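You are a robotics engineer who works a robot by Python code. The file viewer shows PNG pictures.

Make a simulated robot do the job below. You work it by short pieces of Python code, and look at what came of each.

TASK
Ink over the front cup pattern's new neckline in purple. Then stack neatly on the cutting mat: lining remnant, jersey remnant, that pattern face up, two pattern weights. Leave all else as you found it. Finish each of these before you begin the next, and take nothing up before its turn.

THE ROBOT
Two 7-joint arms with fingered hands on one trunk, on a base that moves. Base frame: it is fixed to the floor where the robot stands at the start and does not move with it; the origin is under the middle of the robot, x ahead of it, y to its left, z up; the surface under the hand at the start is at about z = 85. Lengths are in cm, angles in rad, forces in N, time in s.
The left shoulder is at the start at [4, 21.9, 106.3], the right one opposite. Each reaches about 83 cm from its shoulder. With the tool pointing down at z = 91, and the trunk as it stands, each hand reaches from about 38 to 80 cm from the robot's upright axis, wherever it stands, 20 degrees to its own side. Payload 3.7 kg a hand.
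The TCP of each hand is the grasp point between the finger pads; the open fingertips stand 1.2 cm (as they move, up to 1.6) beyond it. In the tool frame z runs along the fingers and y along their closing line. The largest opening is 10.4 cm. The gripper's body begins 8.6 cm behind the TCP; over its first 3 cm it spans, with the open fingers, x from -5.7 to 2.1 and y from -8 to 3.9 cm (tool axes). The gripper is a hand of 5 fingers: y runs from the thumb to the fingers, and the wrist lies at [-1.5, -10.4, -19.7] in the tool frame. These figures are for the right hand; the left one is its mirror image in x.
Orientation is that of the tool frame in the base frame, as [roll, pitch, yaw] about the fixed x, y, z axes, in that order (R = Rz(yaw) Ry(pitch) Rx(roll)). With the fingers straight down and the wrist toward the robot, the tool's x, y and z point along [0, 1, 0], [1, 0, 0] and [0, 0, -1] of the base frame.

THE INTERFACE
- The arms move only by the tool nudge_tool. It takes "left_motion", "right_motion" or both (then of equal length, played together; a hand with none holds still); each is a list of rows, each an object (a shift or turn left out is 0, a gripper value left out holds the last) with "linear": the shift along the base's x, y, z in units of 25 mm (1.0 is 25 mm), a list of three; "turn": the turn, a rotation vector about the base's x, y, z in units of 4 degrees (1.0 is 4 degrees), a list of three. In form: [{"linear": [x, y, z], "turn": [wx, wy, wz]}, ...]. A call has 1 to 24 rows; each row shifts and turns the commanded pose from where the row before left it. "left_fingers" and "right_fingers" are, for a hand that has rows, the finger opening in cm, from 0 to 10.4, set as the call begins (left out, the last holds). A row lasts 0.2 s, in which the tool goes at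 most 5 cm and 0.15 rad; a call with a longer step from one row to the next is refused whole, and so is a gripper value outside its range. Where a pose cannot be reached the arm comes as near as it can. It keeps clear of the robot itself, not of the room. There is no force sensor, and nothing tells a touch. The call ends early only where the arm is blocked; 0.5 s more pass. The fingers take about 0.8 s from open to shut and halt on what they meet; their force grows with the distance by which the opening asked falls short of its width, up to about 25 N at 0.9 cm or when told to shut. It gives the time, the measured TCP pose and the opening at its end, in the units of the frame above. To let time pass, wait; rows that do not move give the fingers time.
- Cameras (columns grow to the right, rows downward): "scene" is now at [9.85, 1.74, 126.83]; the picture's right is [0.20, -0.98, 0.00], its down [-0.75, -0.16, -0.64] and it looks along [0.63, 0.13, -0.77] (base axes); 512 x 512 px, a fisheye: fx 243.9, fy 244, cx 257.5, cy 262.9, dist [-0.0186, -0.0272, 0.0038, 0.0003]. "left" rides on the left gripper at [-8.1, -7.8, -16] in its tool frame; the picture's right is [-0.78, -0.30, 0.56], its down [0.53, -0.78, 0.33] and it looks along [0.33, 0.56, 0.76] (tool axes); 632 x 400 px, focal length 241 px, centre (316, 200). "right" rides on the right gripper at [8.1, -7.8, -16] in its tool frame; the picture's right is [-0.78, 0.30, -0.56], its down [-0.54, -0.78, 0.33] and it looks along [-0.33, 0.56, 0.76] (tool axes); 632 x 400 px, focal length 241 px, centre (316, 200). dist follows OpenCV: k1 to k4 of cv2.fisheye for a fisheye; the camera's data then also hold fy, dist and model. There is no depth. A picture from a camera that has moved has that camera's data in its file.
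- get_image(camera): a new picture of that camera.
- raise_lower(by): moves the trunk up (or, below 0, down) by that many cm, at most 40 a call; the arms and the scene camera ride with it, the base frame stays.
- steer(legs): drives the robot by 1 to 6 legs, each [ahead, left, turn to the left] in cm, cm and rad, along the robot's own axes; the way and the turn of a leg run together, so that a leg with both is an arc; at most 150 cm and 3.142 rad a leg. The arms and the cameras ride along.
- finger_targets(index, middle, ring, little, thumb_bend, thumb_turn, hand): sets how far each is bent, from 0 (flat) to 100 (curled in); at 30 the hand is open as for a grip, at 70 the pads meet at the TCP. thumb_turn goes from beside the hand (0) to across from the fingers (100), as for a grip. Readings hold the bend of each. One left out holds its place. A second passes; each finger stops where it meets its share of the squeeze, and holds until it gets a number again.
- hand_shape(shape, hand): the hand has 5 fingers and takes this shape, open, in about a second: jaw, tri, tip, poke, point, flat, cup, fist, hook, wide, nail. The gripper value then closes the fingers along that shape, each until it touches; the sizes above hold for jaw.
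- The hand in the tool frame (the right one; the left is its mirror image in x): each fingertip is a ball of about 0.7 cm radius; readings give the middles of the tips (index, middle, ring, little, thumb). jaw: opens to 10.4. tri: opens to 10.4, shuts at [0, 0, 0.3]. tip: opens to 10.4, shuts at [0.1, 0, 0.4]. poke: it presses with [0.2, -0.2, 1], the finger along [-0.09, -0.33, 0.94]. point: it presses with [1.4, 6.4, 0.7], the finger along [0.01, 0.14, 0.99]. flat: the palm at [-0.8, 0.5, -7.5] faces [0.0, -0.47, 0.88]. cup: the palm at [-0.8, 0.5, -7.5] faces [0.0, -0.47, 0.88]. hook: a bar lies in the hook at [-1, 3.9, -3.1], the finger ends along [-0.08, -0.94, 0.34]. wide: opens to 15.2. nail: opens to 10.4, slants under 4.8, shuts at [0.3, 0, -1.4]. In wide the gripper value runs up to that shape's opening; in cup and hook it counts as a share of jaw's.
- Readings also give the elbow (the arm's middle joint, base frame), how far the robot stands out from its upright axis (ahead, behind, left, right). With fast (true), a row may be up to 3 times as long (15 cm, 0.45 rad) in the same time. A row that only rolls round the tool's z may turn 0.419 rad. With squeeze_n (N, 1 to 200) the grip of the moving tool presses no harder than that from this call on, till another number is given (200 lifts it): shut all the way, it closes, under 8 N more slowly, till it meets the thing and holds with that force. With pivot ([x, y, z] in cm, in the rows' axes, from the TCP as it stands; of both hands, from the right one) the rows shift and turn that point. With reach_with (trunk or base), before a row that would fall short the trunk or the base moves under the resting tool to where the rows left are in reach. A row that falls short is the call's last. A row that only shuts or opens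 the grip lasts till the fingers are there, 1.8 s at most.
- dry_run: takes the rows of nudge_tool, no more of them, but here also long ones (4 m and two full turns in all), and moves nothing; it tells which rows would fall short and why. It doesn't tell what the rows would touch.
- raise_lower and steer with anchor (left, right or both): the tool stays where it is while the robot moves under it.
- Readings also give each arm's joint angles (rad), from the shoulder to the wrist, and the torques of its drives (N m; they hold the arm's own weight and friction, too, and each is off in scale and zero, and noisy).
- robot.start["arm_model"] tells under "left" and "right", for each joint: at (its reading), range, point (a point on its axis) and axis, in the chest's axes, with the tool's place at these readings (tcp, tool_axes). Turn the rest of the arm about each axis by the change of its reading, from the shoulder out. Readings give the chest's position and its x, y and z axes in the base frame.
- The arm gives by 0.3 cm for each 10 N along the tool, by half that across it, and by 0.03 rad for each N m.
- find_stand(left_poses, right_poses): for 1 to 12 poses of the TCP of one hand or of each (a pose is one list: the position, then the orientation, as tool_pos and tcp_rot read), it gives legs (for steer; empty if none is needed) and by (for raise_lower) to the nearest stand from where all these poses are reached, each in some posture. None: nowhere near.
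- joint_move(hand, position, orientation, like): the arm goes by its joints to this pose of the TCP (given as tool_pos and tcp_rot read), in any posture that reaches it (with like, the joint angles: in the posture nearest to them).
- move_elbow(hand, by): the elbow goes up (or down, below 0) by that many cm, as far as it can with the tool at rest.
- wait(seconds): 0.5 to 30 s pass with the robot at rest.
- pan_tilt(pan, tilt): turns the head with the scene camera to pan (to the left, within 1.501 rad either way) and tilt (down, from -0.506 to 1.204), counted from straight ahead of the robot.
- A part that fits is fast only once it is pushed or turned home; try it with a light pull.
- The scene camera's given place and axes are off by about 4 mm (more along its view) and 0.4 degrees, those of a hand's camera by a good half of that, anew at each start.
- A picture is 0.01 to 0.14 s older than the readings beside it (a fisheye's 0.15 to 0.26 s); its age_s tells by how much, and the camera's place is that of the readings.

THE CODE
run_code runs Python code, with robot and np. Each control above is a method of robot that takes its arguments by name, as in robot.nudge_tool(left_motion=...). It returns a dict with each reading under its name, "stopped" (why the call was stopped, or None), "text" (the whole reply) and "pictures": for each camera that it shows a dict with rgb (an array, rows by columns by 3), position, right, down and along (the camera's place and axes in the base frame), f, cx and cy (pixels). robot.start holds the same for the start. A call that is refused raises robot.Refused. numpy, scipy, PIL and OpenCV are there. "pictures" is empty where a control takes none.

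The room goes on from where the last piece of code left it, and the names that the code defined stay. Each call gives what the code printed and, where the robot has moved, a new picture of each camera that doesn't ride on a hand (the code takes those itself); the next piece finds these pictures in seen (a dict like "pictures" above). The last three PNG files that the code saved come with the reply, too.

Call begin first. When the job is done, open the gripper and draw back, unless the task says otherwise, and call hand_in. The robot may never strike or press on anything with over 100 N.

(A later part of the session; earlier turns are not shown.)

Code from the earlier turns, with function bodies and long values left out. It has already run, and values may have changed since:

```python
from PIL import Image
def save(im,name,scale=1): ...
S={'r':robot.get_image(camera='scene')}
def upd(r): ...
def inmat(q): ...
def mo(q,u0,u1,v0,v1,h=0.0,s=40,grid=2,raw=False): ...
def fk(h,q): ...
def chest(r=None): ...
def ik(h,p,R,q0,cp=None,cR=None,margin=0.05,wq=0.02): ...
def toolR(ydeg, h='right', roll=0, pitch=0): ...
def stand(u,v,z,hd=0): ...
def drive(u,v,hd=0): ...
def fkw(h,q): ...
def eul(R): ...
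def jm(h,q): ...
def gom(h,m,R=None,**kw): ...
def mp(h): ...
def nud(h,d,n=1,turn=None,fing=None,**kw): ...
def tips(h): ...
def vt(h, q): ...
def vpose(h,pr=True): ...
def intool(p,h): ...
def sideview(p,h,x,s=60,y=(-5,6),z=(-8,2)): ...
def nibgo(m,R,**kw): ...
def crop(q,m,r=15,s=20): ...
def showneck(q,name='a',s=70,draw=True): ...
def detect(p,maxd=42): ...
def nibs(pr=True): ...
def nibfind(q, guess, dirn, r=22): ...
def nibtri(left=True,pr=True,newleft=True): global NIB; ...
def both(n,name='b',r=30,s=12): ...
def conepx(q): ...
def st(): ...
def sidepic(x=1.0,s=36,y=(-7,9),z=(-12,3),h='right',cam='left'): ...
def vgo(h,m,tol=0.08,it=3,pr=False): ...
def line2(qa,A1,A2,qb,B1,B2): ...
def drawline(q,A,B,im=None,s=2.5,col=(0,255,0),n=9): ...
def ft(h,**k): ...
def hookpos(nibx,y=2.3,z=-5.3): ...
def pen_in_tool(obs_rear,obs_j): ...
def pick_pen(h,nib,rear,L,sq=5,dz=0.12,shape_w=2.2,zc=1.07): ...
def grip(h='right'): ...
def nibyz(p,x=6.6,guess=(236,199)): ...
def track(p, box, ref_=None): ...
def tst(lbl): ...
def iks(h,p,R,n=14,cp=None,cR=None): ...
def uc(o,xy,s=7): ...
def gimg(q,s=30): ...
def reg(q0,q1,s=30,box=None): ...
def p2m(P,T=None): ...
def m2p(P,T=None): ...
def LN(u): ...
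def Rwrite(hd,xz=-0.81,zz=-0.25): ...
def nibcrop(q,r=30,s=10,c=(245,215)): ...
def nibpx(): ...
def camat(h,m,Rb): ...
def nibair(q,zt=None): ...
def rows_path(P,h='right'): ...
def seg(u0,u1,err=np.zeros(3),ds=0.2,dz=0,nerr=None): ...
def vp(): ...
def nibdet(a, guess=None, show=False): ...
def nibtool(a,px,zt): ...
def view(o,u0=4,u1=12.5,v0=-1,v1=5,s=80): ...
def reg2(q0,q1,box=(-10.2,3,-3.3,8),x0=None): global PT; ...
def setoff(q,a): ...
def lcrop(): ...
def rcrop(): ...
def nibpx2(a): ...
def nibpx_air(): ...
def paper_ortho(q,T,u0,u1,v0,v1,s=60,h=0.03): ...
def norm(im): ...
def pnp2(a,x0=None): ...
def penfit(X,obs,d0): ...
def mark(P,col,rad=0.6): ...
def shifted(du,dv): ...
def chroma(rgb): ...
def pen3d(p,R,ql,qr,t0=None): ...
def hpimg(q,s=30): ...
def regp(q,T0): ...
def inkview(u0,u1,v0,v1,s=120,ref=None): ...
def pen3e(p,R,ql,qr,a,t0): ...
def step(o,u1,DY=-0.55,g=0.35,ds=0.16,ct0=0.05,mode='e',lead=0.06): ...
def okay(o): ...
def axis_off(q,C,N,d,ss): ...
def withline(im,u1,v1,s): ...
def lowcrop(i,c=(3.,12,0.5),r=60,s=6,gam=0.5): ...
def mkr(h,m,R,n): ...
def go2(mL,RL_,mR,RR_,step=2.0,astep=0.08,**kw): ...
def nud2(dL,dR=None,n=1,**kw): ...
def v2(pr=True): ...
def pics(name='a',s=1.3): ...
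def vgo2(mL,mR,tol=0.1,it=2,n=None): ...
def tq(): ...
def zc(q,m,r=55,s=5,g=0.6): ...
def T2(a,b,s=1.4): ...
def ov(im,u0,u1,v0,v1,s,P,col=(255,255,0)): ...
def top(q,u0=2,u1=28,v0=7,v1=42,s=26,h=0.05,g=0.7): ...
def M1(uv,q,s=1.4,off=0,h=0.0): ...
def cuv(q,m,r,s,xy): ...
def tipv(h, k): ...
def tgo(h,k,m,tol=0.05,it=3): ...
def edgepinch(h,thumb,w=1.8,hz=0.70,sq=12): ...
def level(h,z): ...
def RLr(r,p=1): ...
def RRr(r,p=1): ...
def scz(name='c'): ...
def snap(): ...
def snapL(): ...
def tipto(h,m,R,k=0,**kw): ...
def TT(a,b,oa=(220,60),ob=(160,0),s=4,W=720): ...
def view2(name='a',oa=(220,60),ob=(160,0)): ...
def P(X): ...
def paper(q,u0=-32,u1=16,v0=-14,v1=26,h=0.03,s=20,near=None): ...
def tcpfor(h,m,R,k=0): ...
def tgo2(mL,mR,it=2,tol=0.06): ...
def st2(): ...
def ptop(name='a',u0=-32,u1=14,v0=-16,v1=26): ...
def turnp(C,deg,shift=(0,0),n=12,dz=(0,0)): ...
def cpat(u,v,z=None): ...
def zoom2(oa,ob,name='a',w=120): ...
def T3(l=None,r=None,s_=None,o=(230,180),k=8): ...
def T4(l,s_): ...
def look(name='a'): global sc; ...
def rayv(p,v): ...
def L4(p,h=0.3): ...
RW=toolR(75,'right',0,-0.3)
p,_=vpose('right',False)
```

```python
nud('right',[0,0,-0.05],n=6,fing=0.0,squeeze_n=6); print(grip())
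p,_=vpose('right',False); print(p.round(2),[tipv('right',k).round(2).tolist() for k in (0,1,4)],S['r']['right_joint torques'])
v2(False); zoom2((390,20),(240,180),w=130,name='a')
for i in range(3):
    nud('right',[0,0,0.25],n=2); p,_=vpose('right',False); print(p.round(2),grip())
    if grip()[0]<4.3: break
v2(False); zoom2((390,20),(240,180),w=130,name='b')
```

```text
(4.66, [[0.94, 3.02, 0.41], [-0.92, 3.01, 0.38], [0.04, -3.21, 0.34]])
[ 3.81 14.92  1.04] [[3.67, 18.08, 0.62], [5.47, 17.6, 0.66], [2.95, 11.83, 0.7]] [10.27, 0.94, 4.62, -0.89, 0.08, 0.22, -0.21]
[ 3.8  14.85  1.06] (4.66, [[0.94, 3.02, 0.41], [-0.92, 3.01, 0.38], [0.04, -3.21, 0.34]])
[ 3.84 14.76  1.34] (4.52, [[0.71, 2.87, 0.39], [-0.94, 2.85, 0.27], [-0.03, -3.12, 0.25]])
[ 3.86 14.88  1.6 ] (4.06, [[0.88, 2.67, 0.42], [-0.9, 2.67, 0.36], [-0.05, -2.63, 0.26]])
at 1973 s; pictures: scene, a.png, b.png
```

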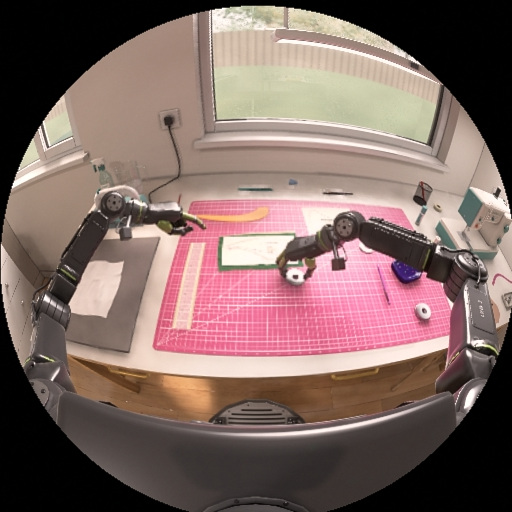

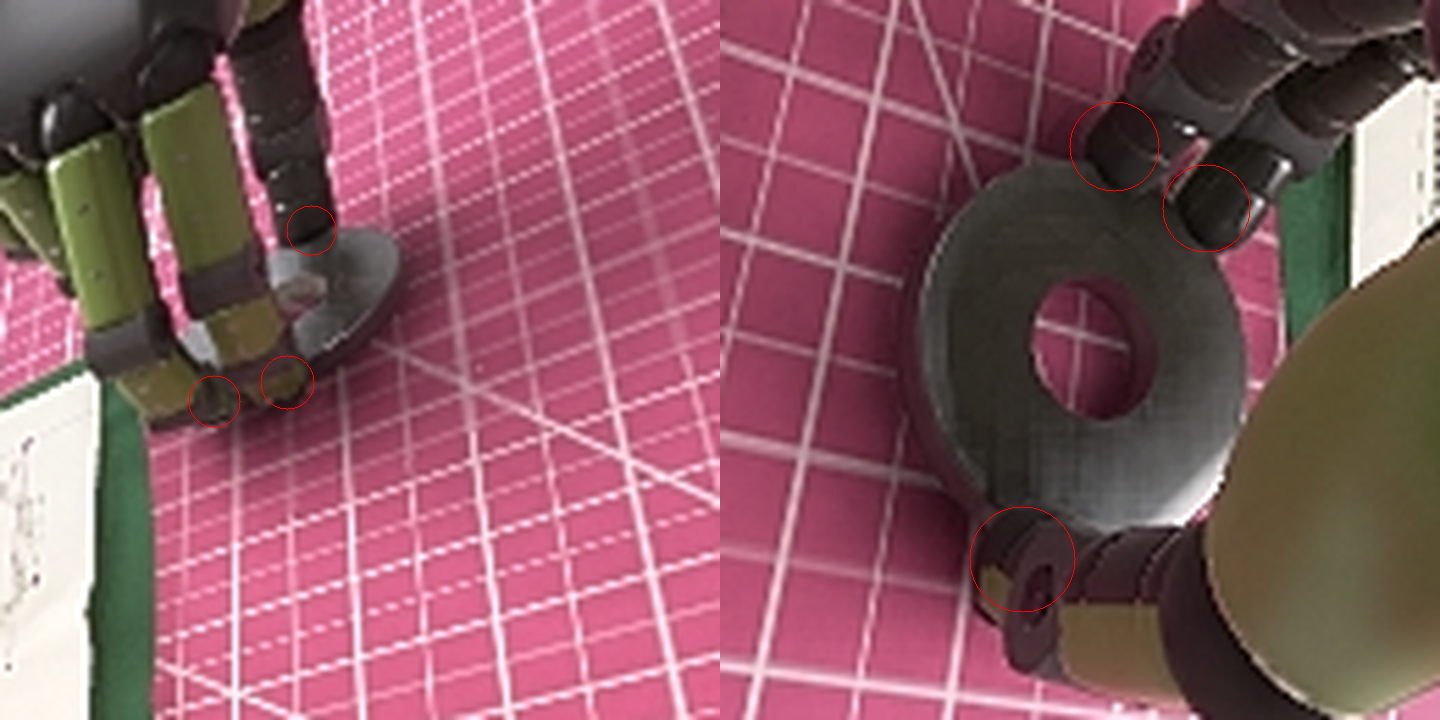

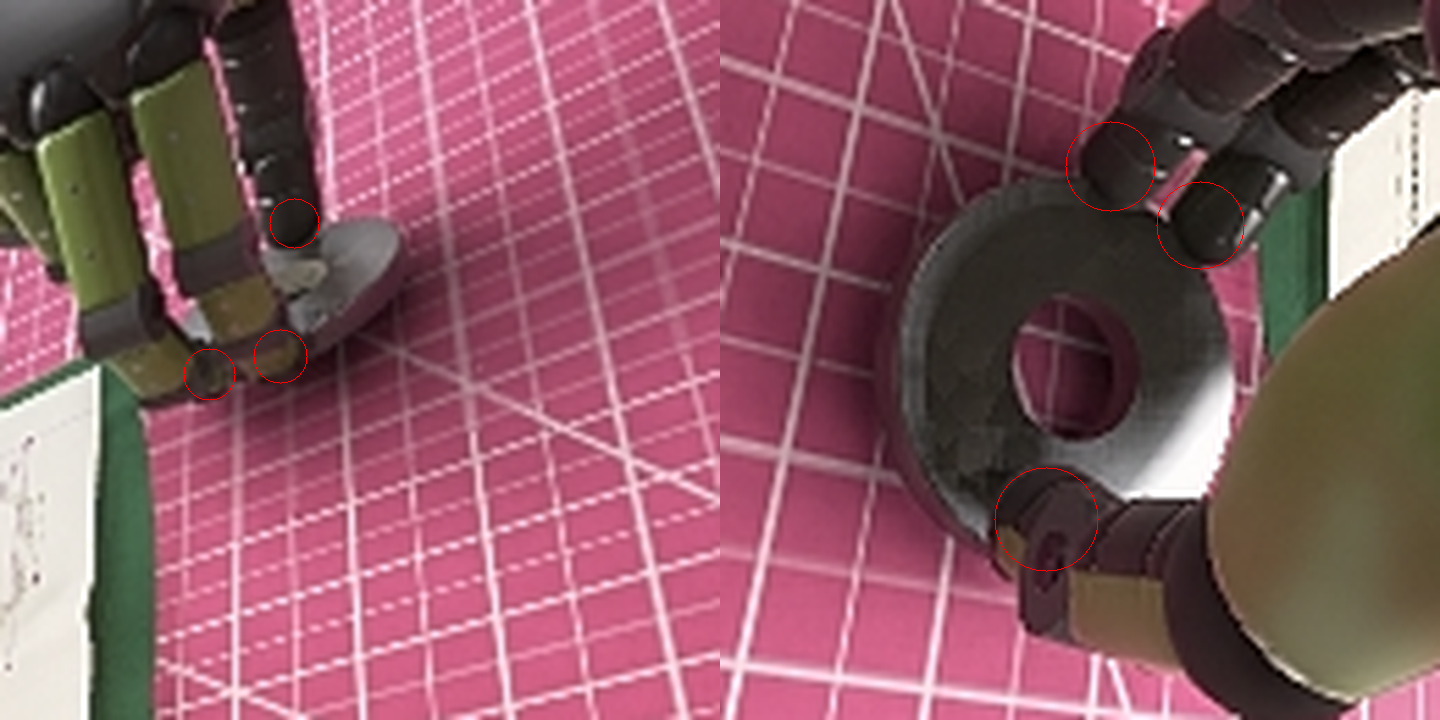

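```python
nud('right',[0,0,-0.1],n=5,fing=5.0,squeeze_n=6); nud('right',[0,0,0.3],n=4,fing=6.8); nud('right',[0,0,4],n=3)
v2(False); 
save(np.hstack([np.array(mo(S['q'+h],-2,10,8,22,0.7,s=50,grid=1)) for h in ('left','right')]),'a',1)
```

```text
at 1977 s; pictures: scene, a.png
```

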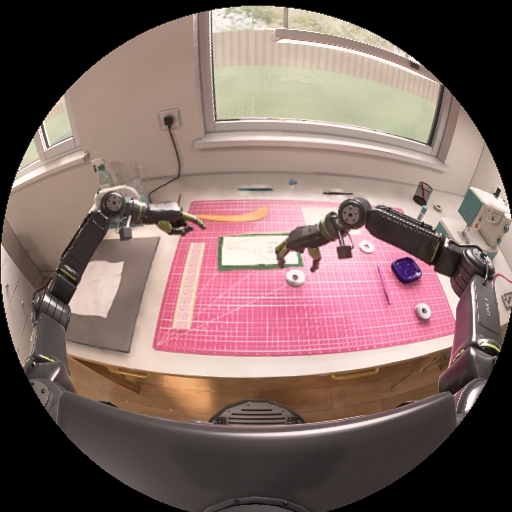

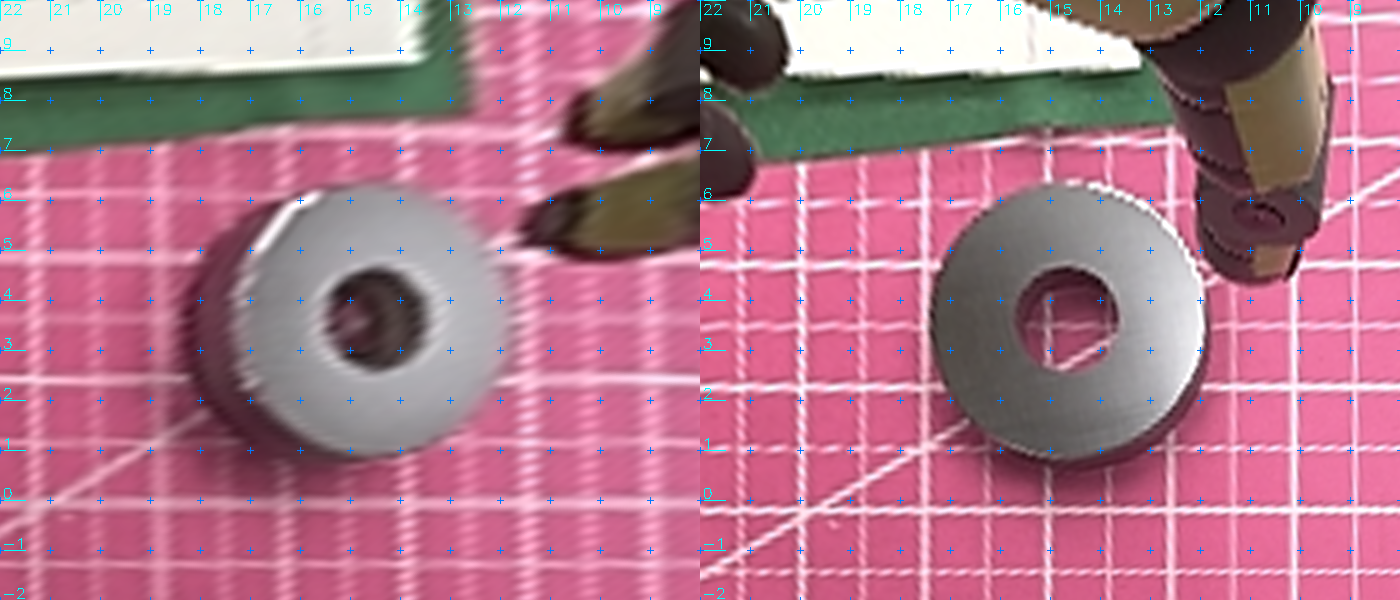

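```python
nud('right',[2,0,7],n=4); nud('left',[0,0,3],n=2)
drive(-60,26,0)
upd(robot.hand_shape(shape='point',hand='right'))
RD=toolR(30,'right',0,0)
tipto('right',[3.62,14.66,9],RD); tipto('right',[3.62,14.66,2.5],RD)
tgo('right',0,[3.62,14.66,1.7],it=2); 
tipto('left',[-6,34,9],toolR(-62,'left',0,15))
v2(False); pics('a',1.4)
```

```text
stop None at [-60.   25.9   0. ] 0.4221294733637964 [2.62, 53.13, 119.89]
right tip 0 [ 3.65 14.64  1.68] others [[0.68, 13.46, 4.36]]
at 1989 s; pictures: scene, a.png
```

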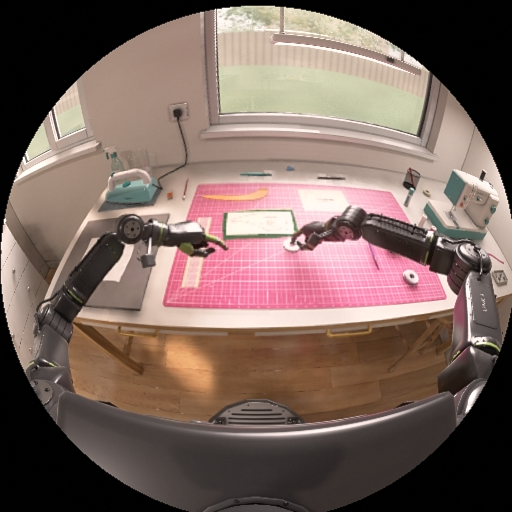

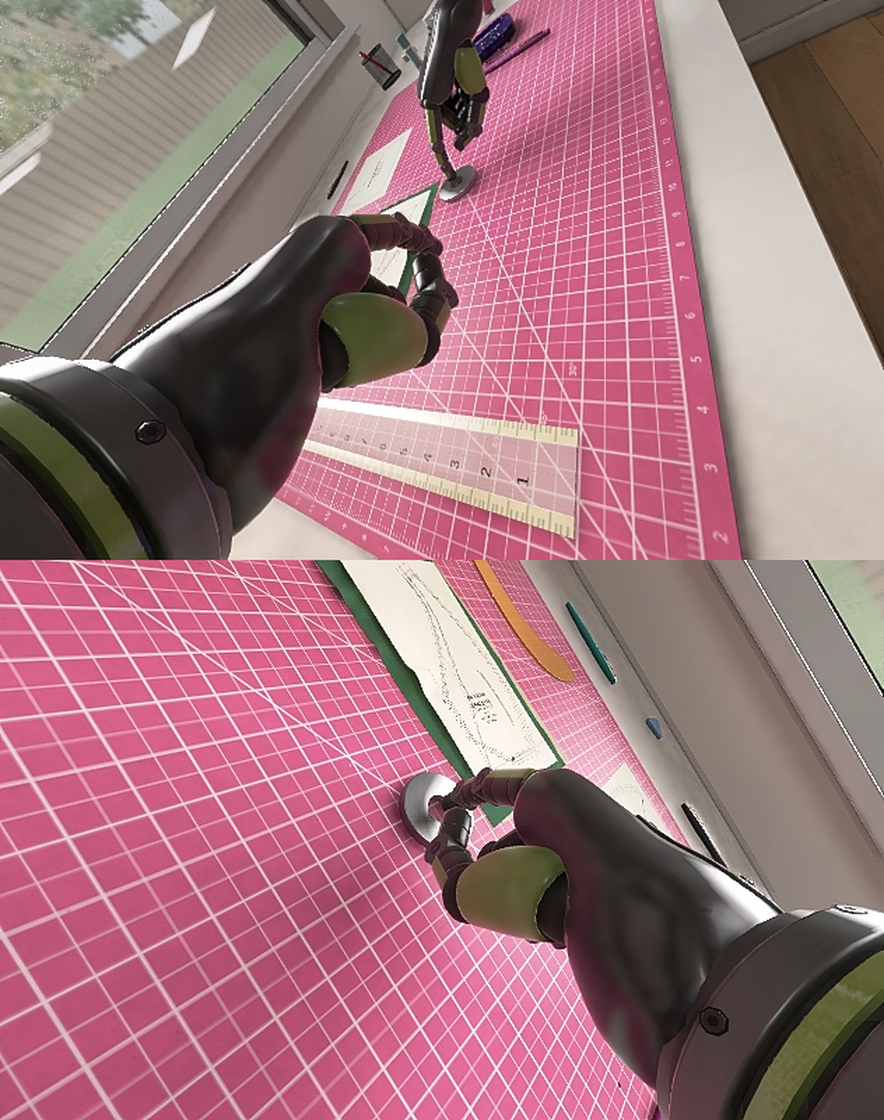

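```python
tgo('right',0,[3.62,14.66,0.72],it=3)
nud('right',[-5,0.3,0],n=6); vpose('right',False); print(tipv('right',0).round(2))
v2(False); pics('a',1.4)
```

```text
right tip 0 [ 3.62 14.65  0.75] others [[0.64, 13.47, 3.42]]
[-1.53 15.03  0.75]
at 1992 s; pictures: scene, a.png
```

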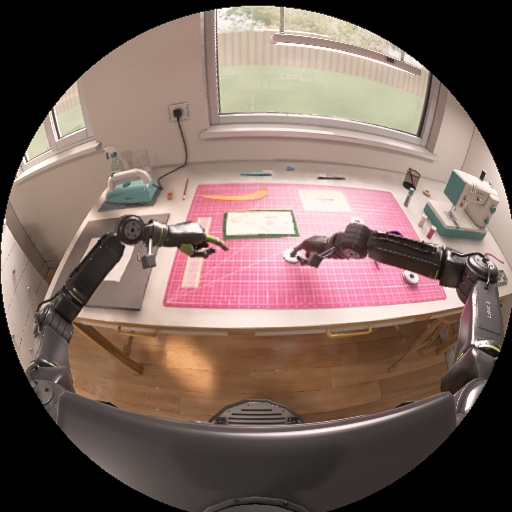

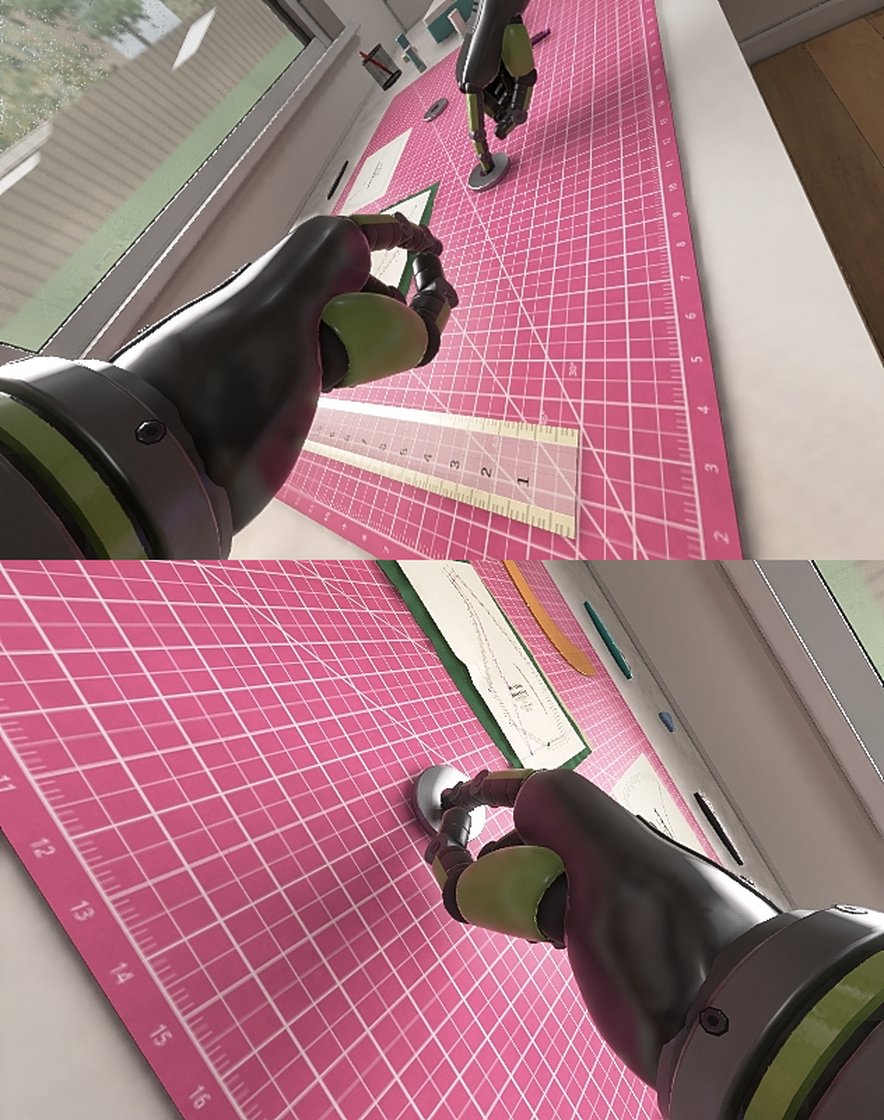

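```python
nud('right',[-7.5,0.5,0],n=8); vpose('right',False); t=tipv('right',0); print(t.round(2))
nud('right',[-17.15-t[0],0.4,0.75-t[2]],n=9); vpose('right',False); print(tipv('right',0).round(2))
nud('right',[0.3,0,0.2],n=2); nud('right',[0,0,7],n=4)
upd(robot.hand_shape(shape='tri',hand='right'))
RE=toolR(0,'right',0,3.0)
gom('right',[-16.6,16,7],RE,fing=6.6)
tipto('left',[-9,27,6],toolR(-70,'left',0,22))
v2(); pics('b',1.4)
save(np.hstack([np.array(mo(S['q'+h],-23,-11,9,23,0.7,s=50,grid=1)) for h in ('left','right')]),'a',1)
```

```text
[-9.08 15.35  0.59]
[-16.83  15.75   0.84]
right [42.6, 34.41, 92.37] [3.088, 0.0, 1.361] w 6.64 q [1.306, 0.695, -1.62, 2.229, 0.572, -1.524, 1.588] elb [22.46, 7.44, 113.73] stop None
  err [-0.15 -0.13 -0.06] 0.21
left vis [-9.86 33.01  3.35] read [-9.85 33.1   3.25] n 152 w 9.62 q [0.681, 0.663, -0.819, 1.625, 1.564, -0.848, -0.789] elb h 15.8
right vis [-16.83  15.83   7.05] read [-16.73  15.7    7.05] n 206 w 6.64 q [1.306, 0.696, -1.62, 2.229, 0.572, -1.522, 1.587] elb h 28.4
at 2004 s; pictures: scene, b.png, a.png
```

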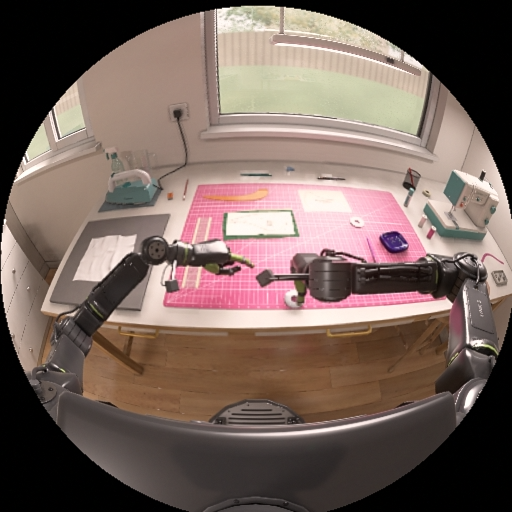

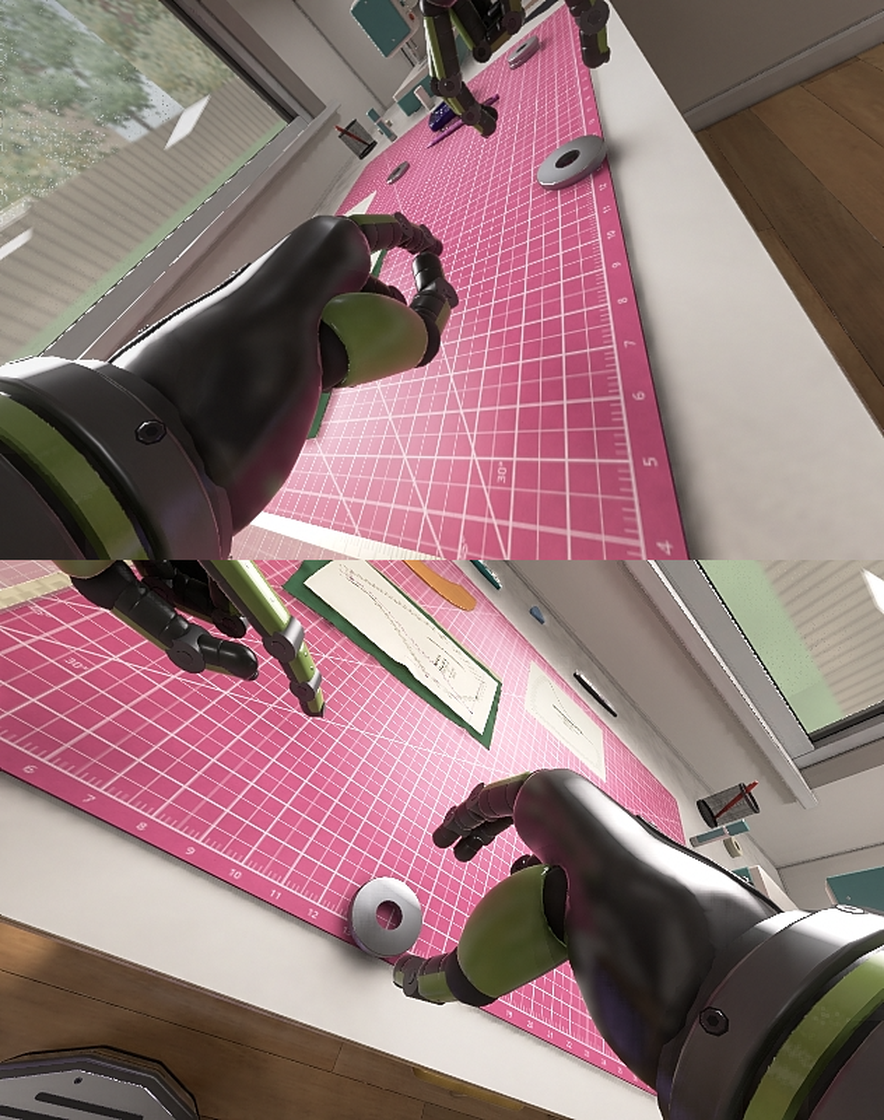

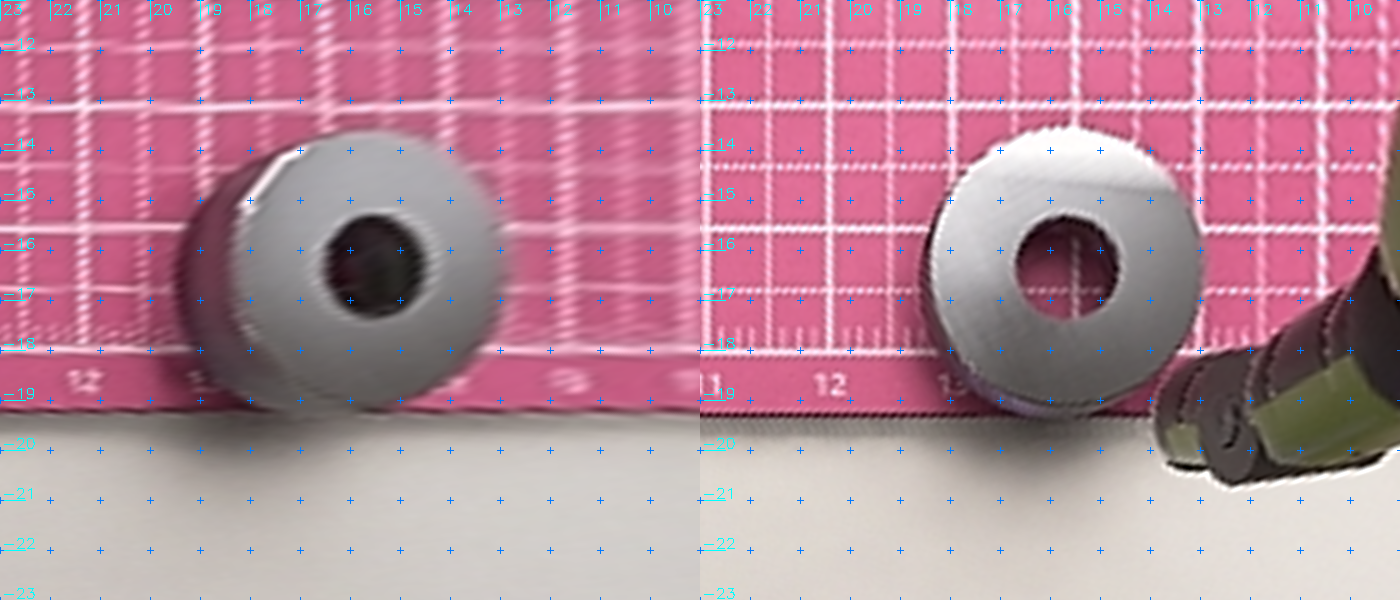

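```python
vgo('right',[-16.6,15.72,2.5],it=2)
vgo('right',[-16.6,15.72,0.98],it=3,tol=0.06); print([tipv('right',k).round(2).tolist() for k in (0,1,4)],S['r']['right_joint torques'])
nud('right',[-0.95,0,0],n=4); p,_=vpose('right'); 
nud('right',[-16.62-p[0],0,0.86-p[2]],n=4); p,_=vpose('right'); print([tipv('right',k).round(2).tolist() for k in (0,1,4)],S['r']['right_joint torques'])
v2(False); zoom2((350,50),(240,180),w=130,name='a')
```

```text
vis [-16.612  15.672   2.373] n 171 read [-16.53  15.72   2.3 ] rot [-0.    0.02  0.01]
vis [-16.64   15.592   0.95 ] n 158 read [-16.75  15.55   0.88] rot [ 0.02  0.01 -0.01]
[[-12.59, 16.53, 0.77], [-12.61, 14.64, 0.8], [-20.79, 15.66, 0.46]] [9.19, 0.31, 4.84, 0.13, -1.06, -0.11, -0.07]
vis [-17.598  15.543   0.959] n 145 read [-17.46  15.43   1.04] rot [-0.06  0.12  0.01]
vis [-16.599  15.741   0.95 ] n 168 read [-16.5   15.83   1.05] rot [0.06 0.05 0.04]
[[-12.55, 16.68, 0.77], [-12.57, 14.79, 0.8], [-20.75, 15.8, 0.47]] [9.27, 0.35, 5.02, -0.04, -1.28, -0.19, 0.0]
at 2012 s; pictures: scene, a.png
```

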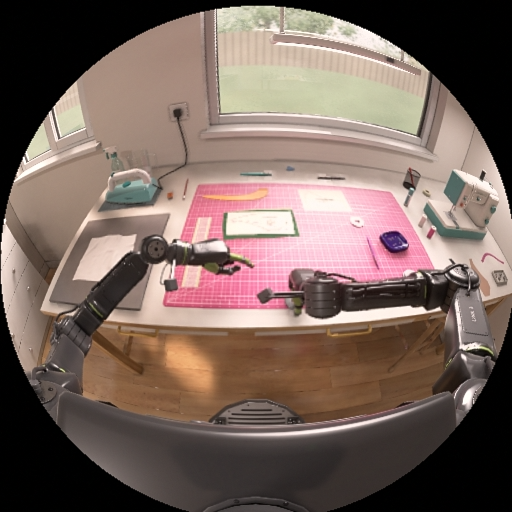

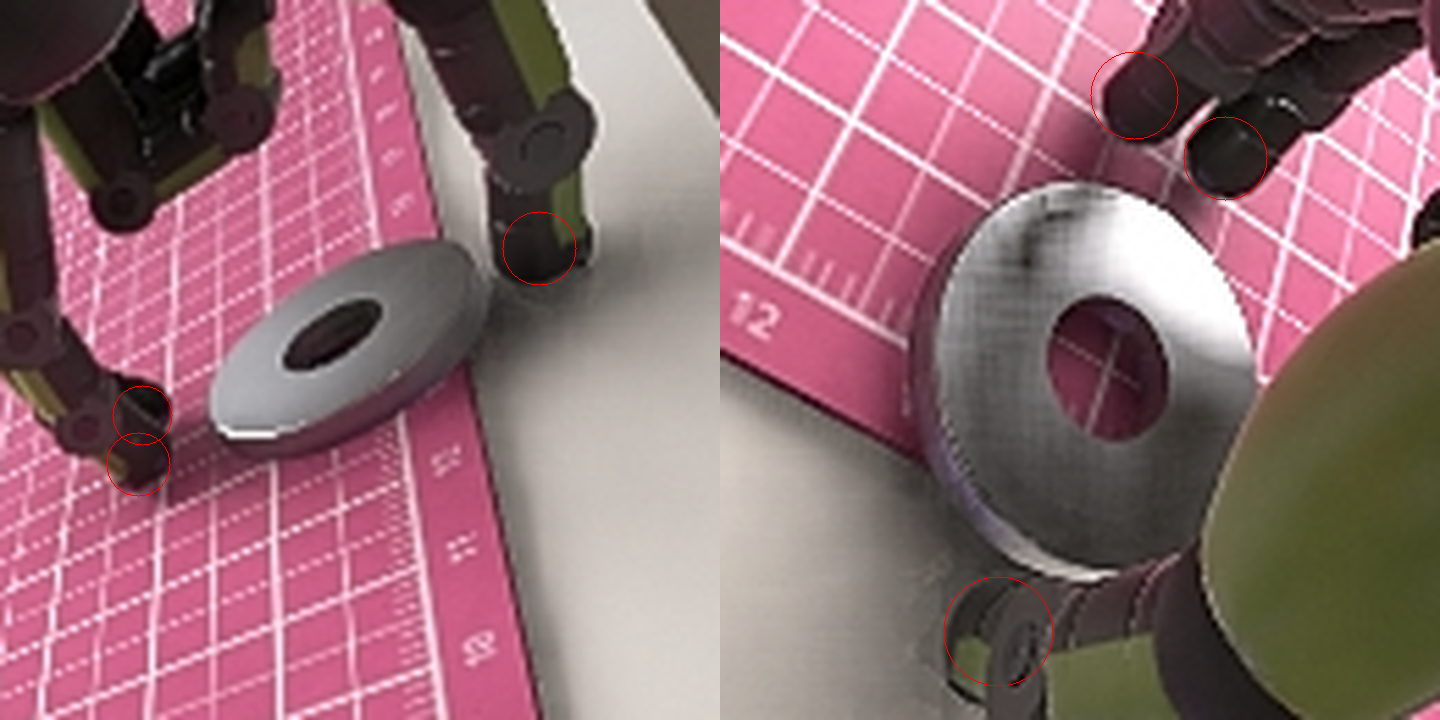

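```python
nud('right',[-0.15,-0.05,-0.2],n=3,turn=[0,0.5,0]); p,_=vpose('right'); print([tipv('right',k).round(2).tolist() for k in (0,1,4)],S['r']['right_joint torques'])
if tipv('right',0)[2]>0.66: 
    nud('right',[0,0,-0.12],n=2); p,_=vpose('right'); print([tipv('right',k).round(2).tolist() for k in (0,1,4)],S['r']['right_joint torques'])
nud('right',[0,0,0],n=5,fing=5.4,squeeze_n=8); print(grip())
nud('right',[0,0,0],n=6,fing=0.0,squeeze_n=8); print(grip())
v2(False); zoom2((350,50),(240,180),w=130,name='a'); print([tipv('right',k).round(2).tolist() for k in (0,1,4)])
w0=grip()[0]
for i in range(4):
    nud('right',[0,0,0.3],n=2); p,_=vpose('right',False); print(p.round(2),grip())
    if grip()[0]<w0-0.3: break
v2(False); zoom2((350,50),(240,180),w=130,name='b')
```

```text
vis [-16.681  15.645   0.897] n 163 read [-16.61  15.6    0.97] rot [-0.02 -0.01  0.01]
[[-12.63, 16.58, 0.68], [-12.65, 14.69, 0.7], [-20.63, 15.74, 0.46]] [7.91, 0.43, 4.32, 0.37, -0.59, -0.36, -0.24]
vis [-16.699  15.631   0.894] n 164 read [-16.64  15.59   0.96] rot [ 0.03 -0.03  0.01]
[[-12.65, 16.56, 0.67], [-12.67, 14.67, 0.7], [-20.77, 15.65, 0.48]] [7.77, 0.7, 4.05, -0.29, -0.16, -0.18, -0.29]
(5.43, [[0.89, 3.44, 0.27], [-0.93, 3.48, 0.4], [-0.02, -3.39, 0.26]])
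(4.66, [[0.91, 3.0, 0.4], [-0.89, 2.92, 0.41], [-0.04, -3.32, 0.29]])
[[-13.63, 16.55, 0.65], [-13.72, 14.75, 0.63], [-19.95, 15.61, 0.48]]
[-16.7   15.6    0.93] (4.63, [[0.91, 3.0, 0.4], [-0.89, 2.92, 0.41], [0.11, -3.26, 0.35]])
[-16.77  15.5    1.06] (4.61, [[0.91, 3.0, 0.4], [-0.89, 2.92, 0.41], [-0.07, -3.27, 0.36]])
[-16.78  15.55   1.36] (4.61, [[0.91, 3.0, 0.4], [-0.89, 2.92, 0.41], [-0.07, -3.27, 0.36]])
[-16.71  15.57   1.77] (4.61, [[0.91, 3.0, 0.4], [-0.89, 2.92, 0.41], [-0.07, -3.27, 0.36]])
at 2021 s; pictures: scene, a.png, b.png
```

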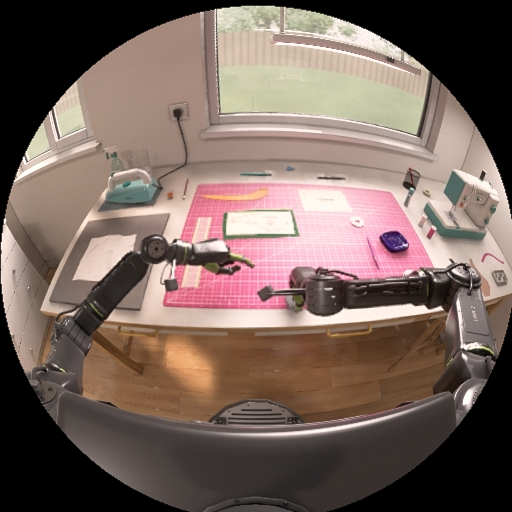

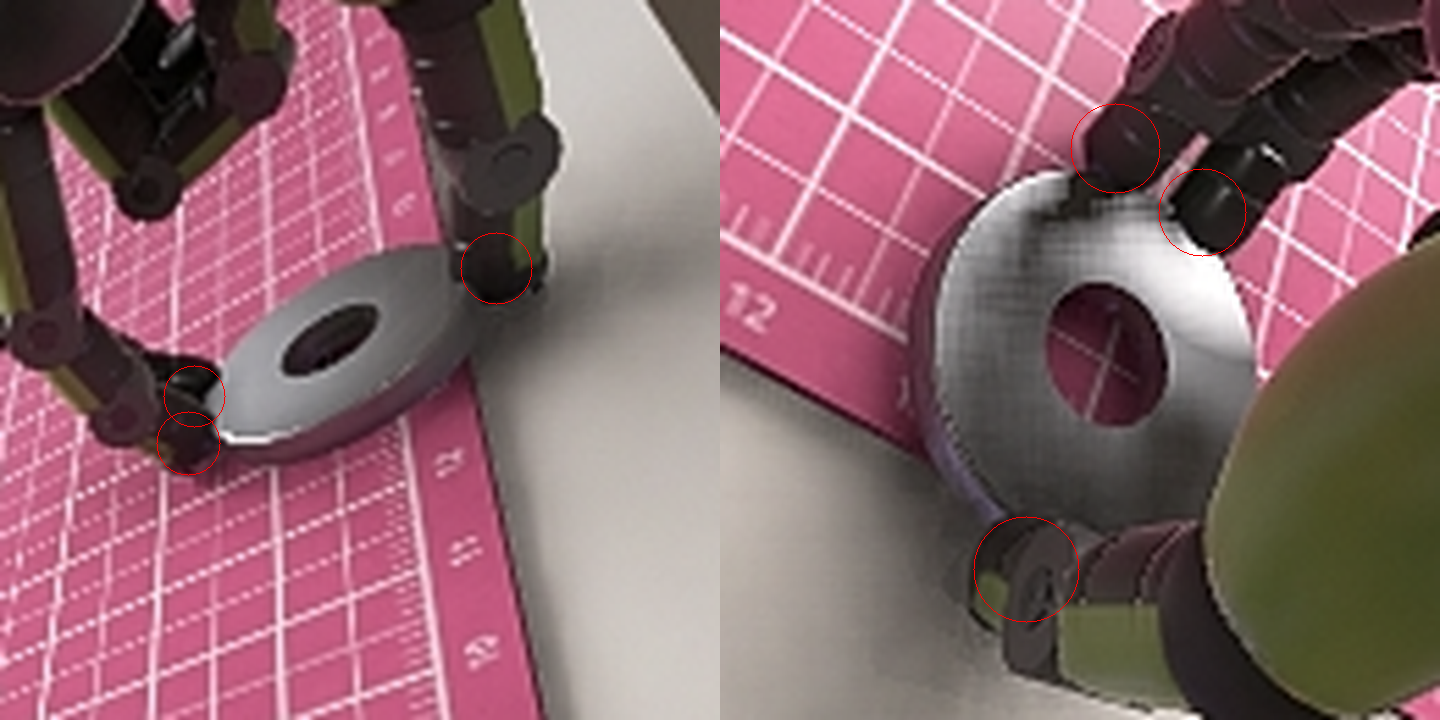

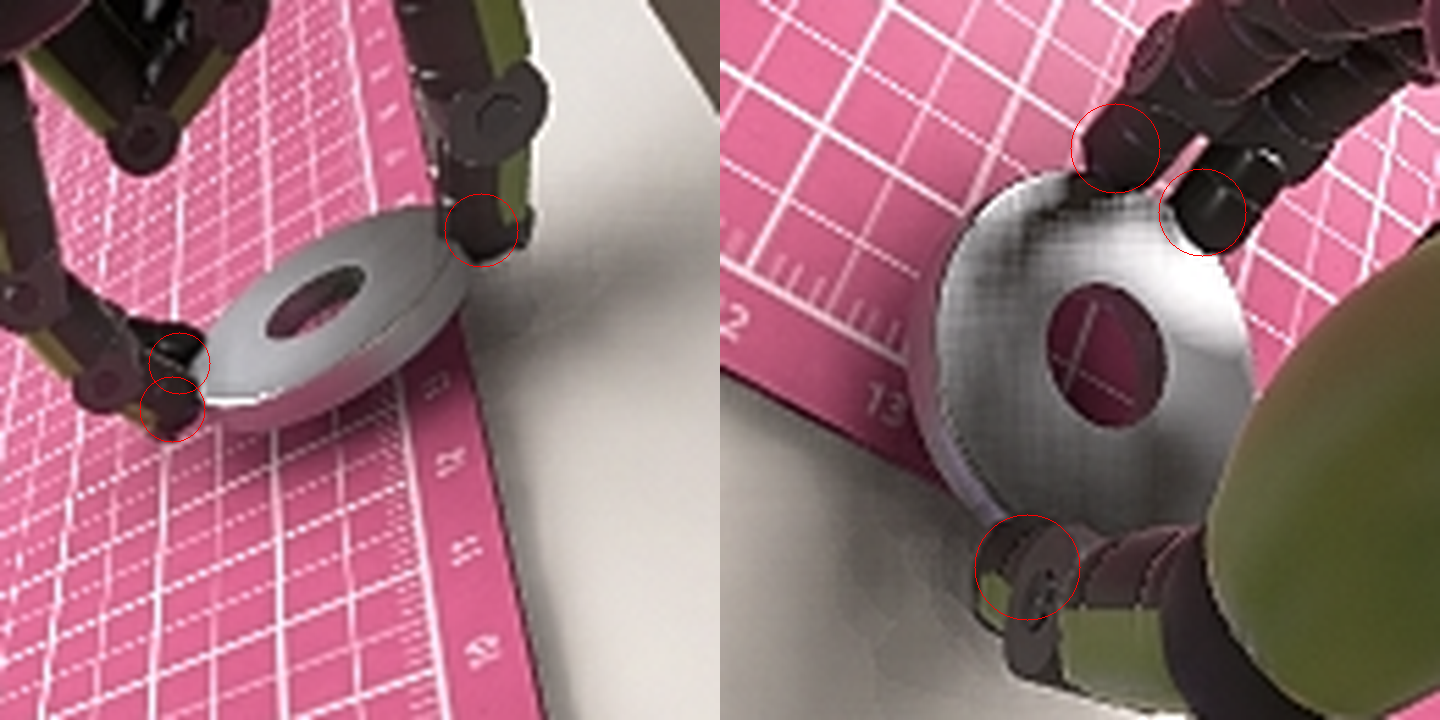

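```python
ref=S['qright']['rgb'].copy()
tipto('left',[-5,38,12],toolR(-65,'left',0,15)); tipto('left',[1,43,14],toolR(-62,'left',0,12))
nud('right',[3,0,1.2],n=5); print(grip())
vpose('right'); a=np.array(Image.fromarray(S['qright']['rgb']).crop((250,190,360,300)).resize((660,660),Image.LANCZOS)); b=np.array(Image.fromarray(ref).crop((250,190,360,300)).resize((660,660),Image.LANCZOS))
drive(-47,30,0); print(grip()); vpose('right')
c=np.array(Image.fromarray(S['qright']['rgb']).crop((250,190,360,300)).resize((660,660),Image.LANCZOS))
save(np.hstack([b,a,c]),'a',1)
```

```text
(4.59, [[0.91, 3.0, 0.4], [-0.89, 2.92, 0.41], [-0.07, -3.32, 0.27]])
vis [-13.668  15.639   2.988] n 233 read [-13.5   15.62   3.08] rot [-0.06  0.01 -0.09]
stop None at [-46.6  29.9   0. ] 0.4221294733637964 [16.3, 54.24, 120.27]
(4.63, [[0.83, 2.99, 0.39], [-0.73, 2.79, 0.41], [0.14, -3.33, 0.33]])
vis [-0.709 19.73   2.923] n 260 read [-0.76 19.77  2.98] rot [-0.11 -0.05 -0.1 ]
at 2027 s; pictures: scene, a.png
```

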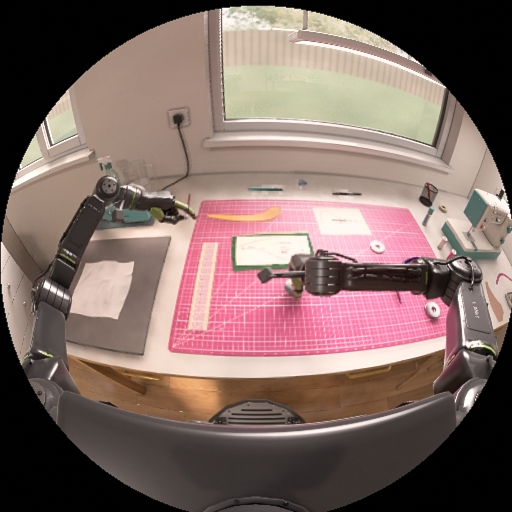

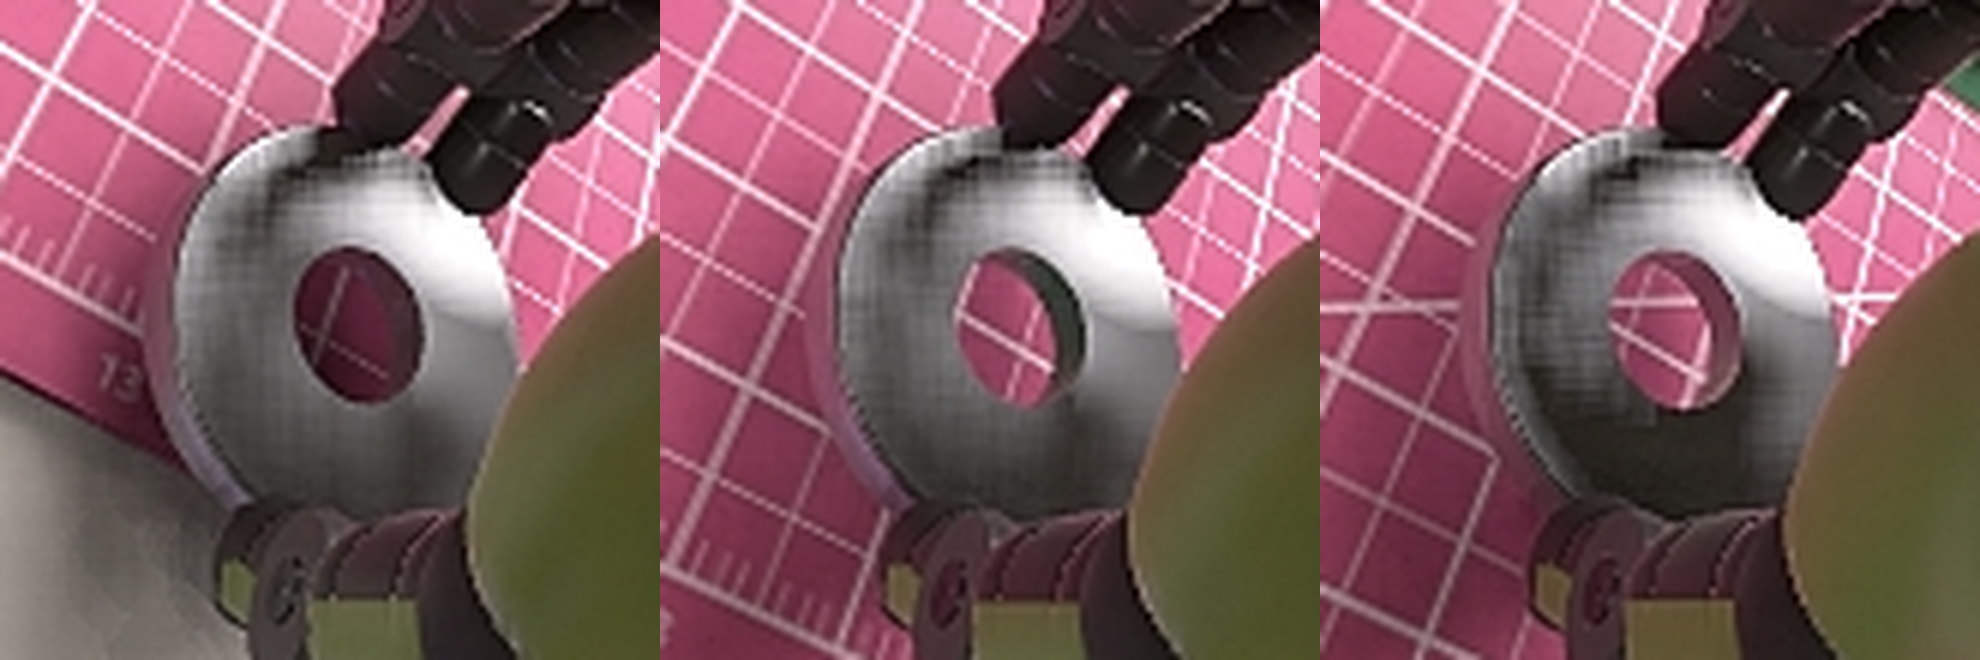

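```python
RE2=toolR(8,'right',0,1.2)
gom('right',[14.5,29.9,3.0],RE2,step=1.2); print(grip())
vgo('right',[14.5,29.9,2.0],it=2)
v2(False); pics('a',1.4)
vgo('right',[14.5,29.9,1.2],it=2); print([tipv('right',k).round(2).tolist() for k in (0,1,4)],S['r']['right_joint torques'],grip())
v2(False); pics('b',1.4)
```

```text
right [76.05, 41.71, 88.17] [3.119, 0.0, 1.5] w 4.54 q [1.337, 0.236, -1.611, 1.267, 0.773, -1.052, 1.129] elb [44.09, 20.72, 113.04] stop None
  err [ 0.01 -0.06 -0.27] 0.25
(4.54, [[0.83, 2.99, 0.39], [-0.73, 2.79, 0.41], [-0.01, -3.28, 0.27]])
vis [14.565 29.881  2.047] n 131 read [14.51 29.9   1.96] rot [-0.05  0.01 -0.09]
vis [14.455 29.952  1.289] n 127 read [14.52 29.9   1.28] rot [-0.01  0.03 -0.09]
[[17.29, 31.22, 0.92], [17.49, 29.45, 0.94], [11.21, 29.5, 0.94]] [13.92, -1.5, 6.1, -0.05, -1.06, 0.31, -0.01] (4.57, [[0.88, 2.97, 0.44], [-0.9, 2.93, 0.42], [-0.01, -3.28, 0.27]])
at 2034 s; pictures: scene, a.png, b.png
```

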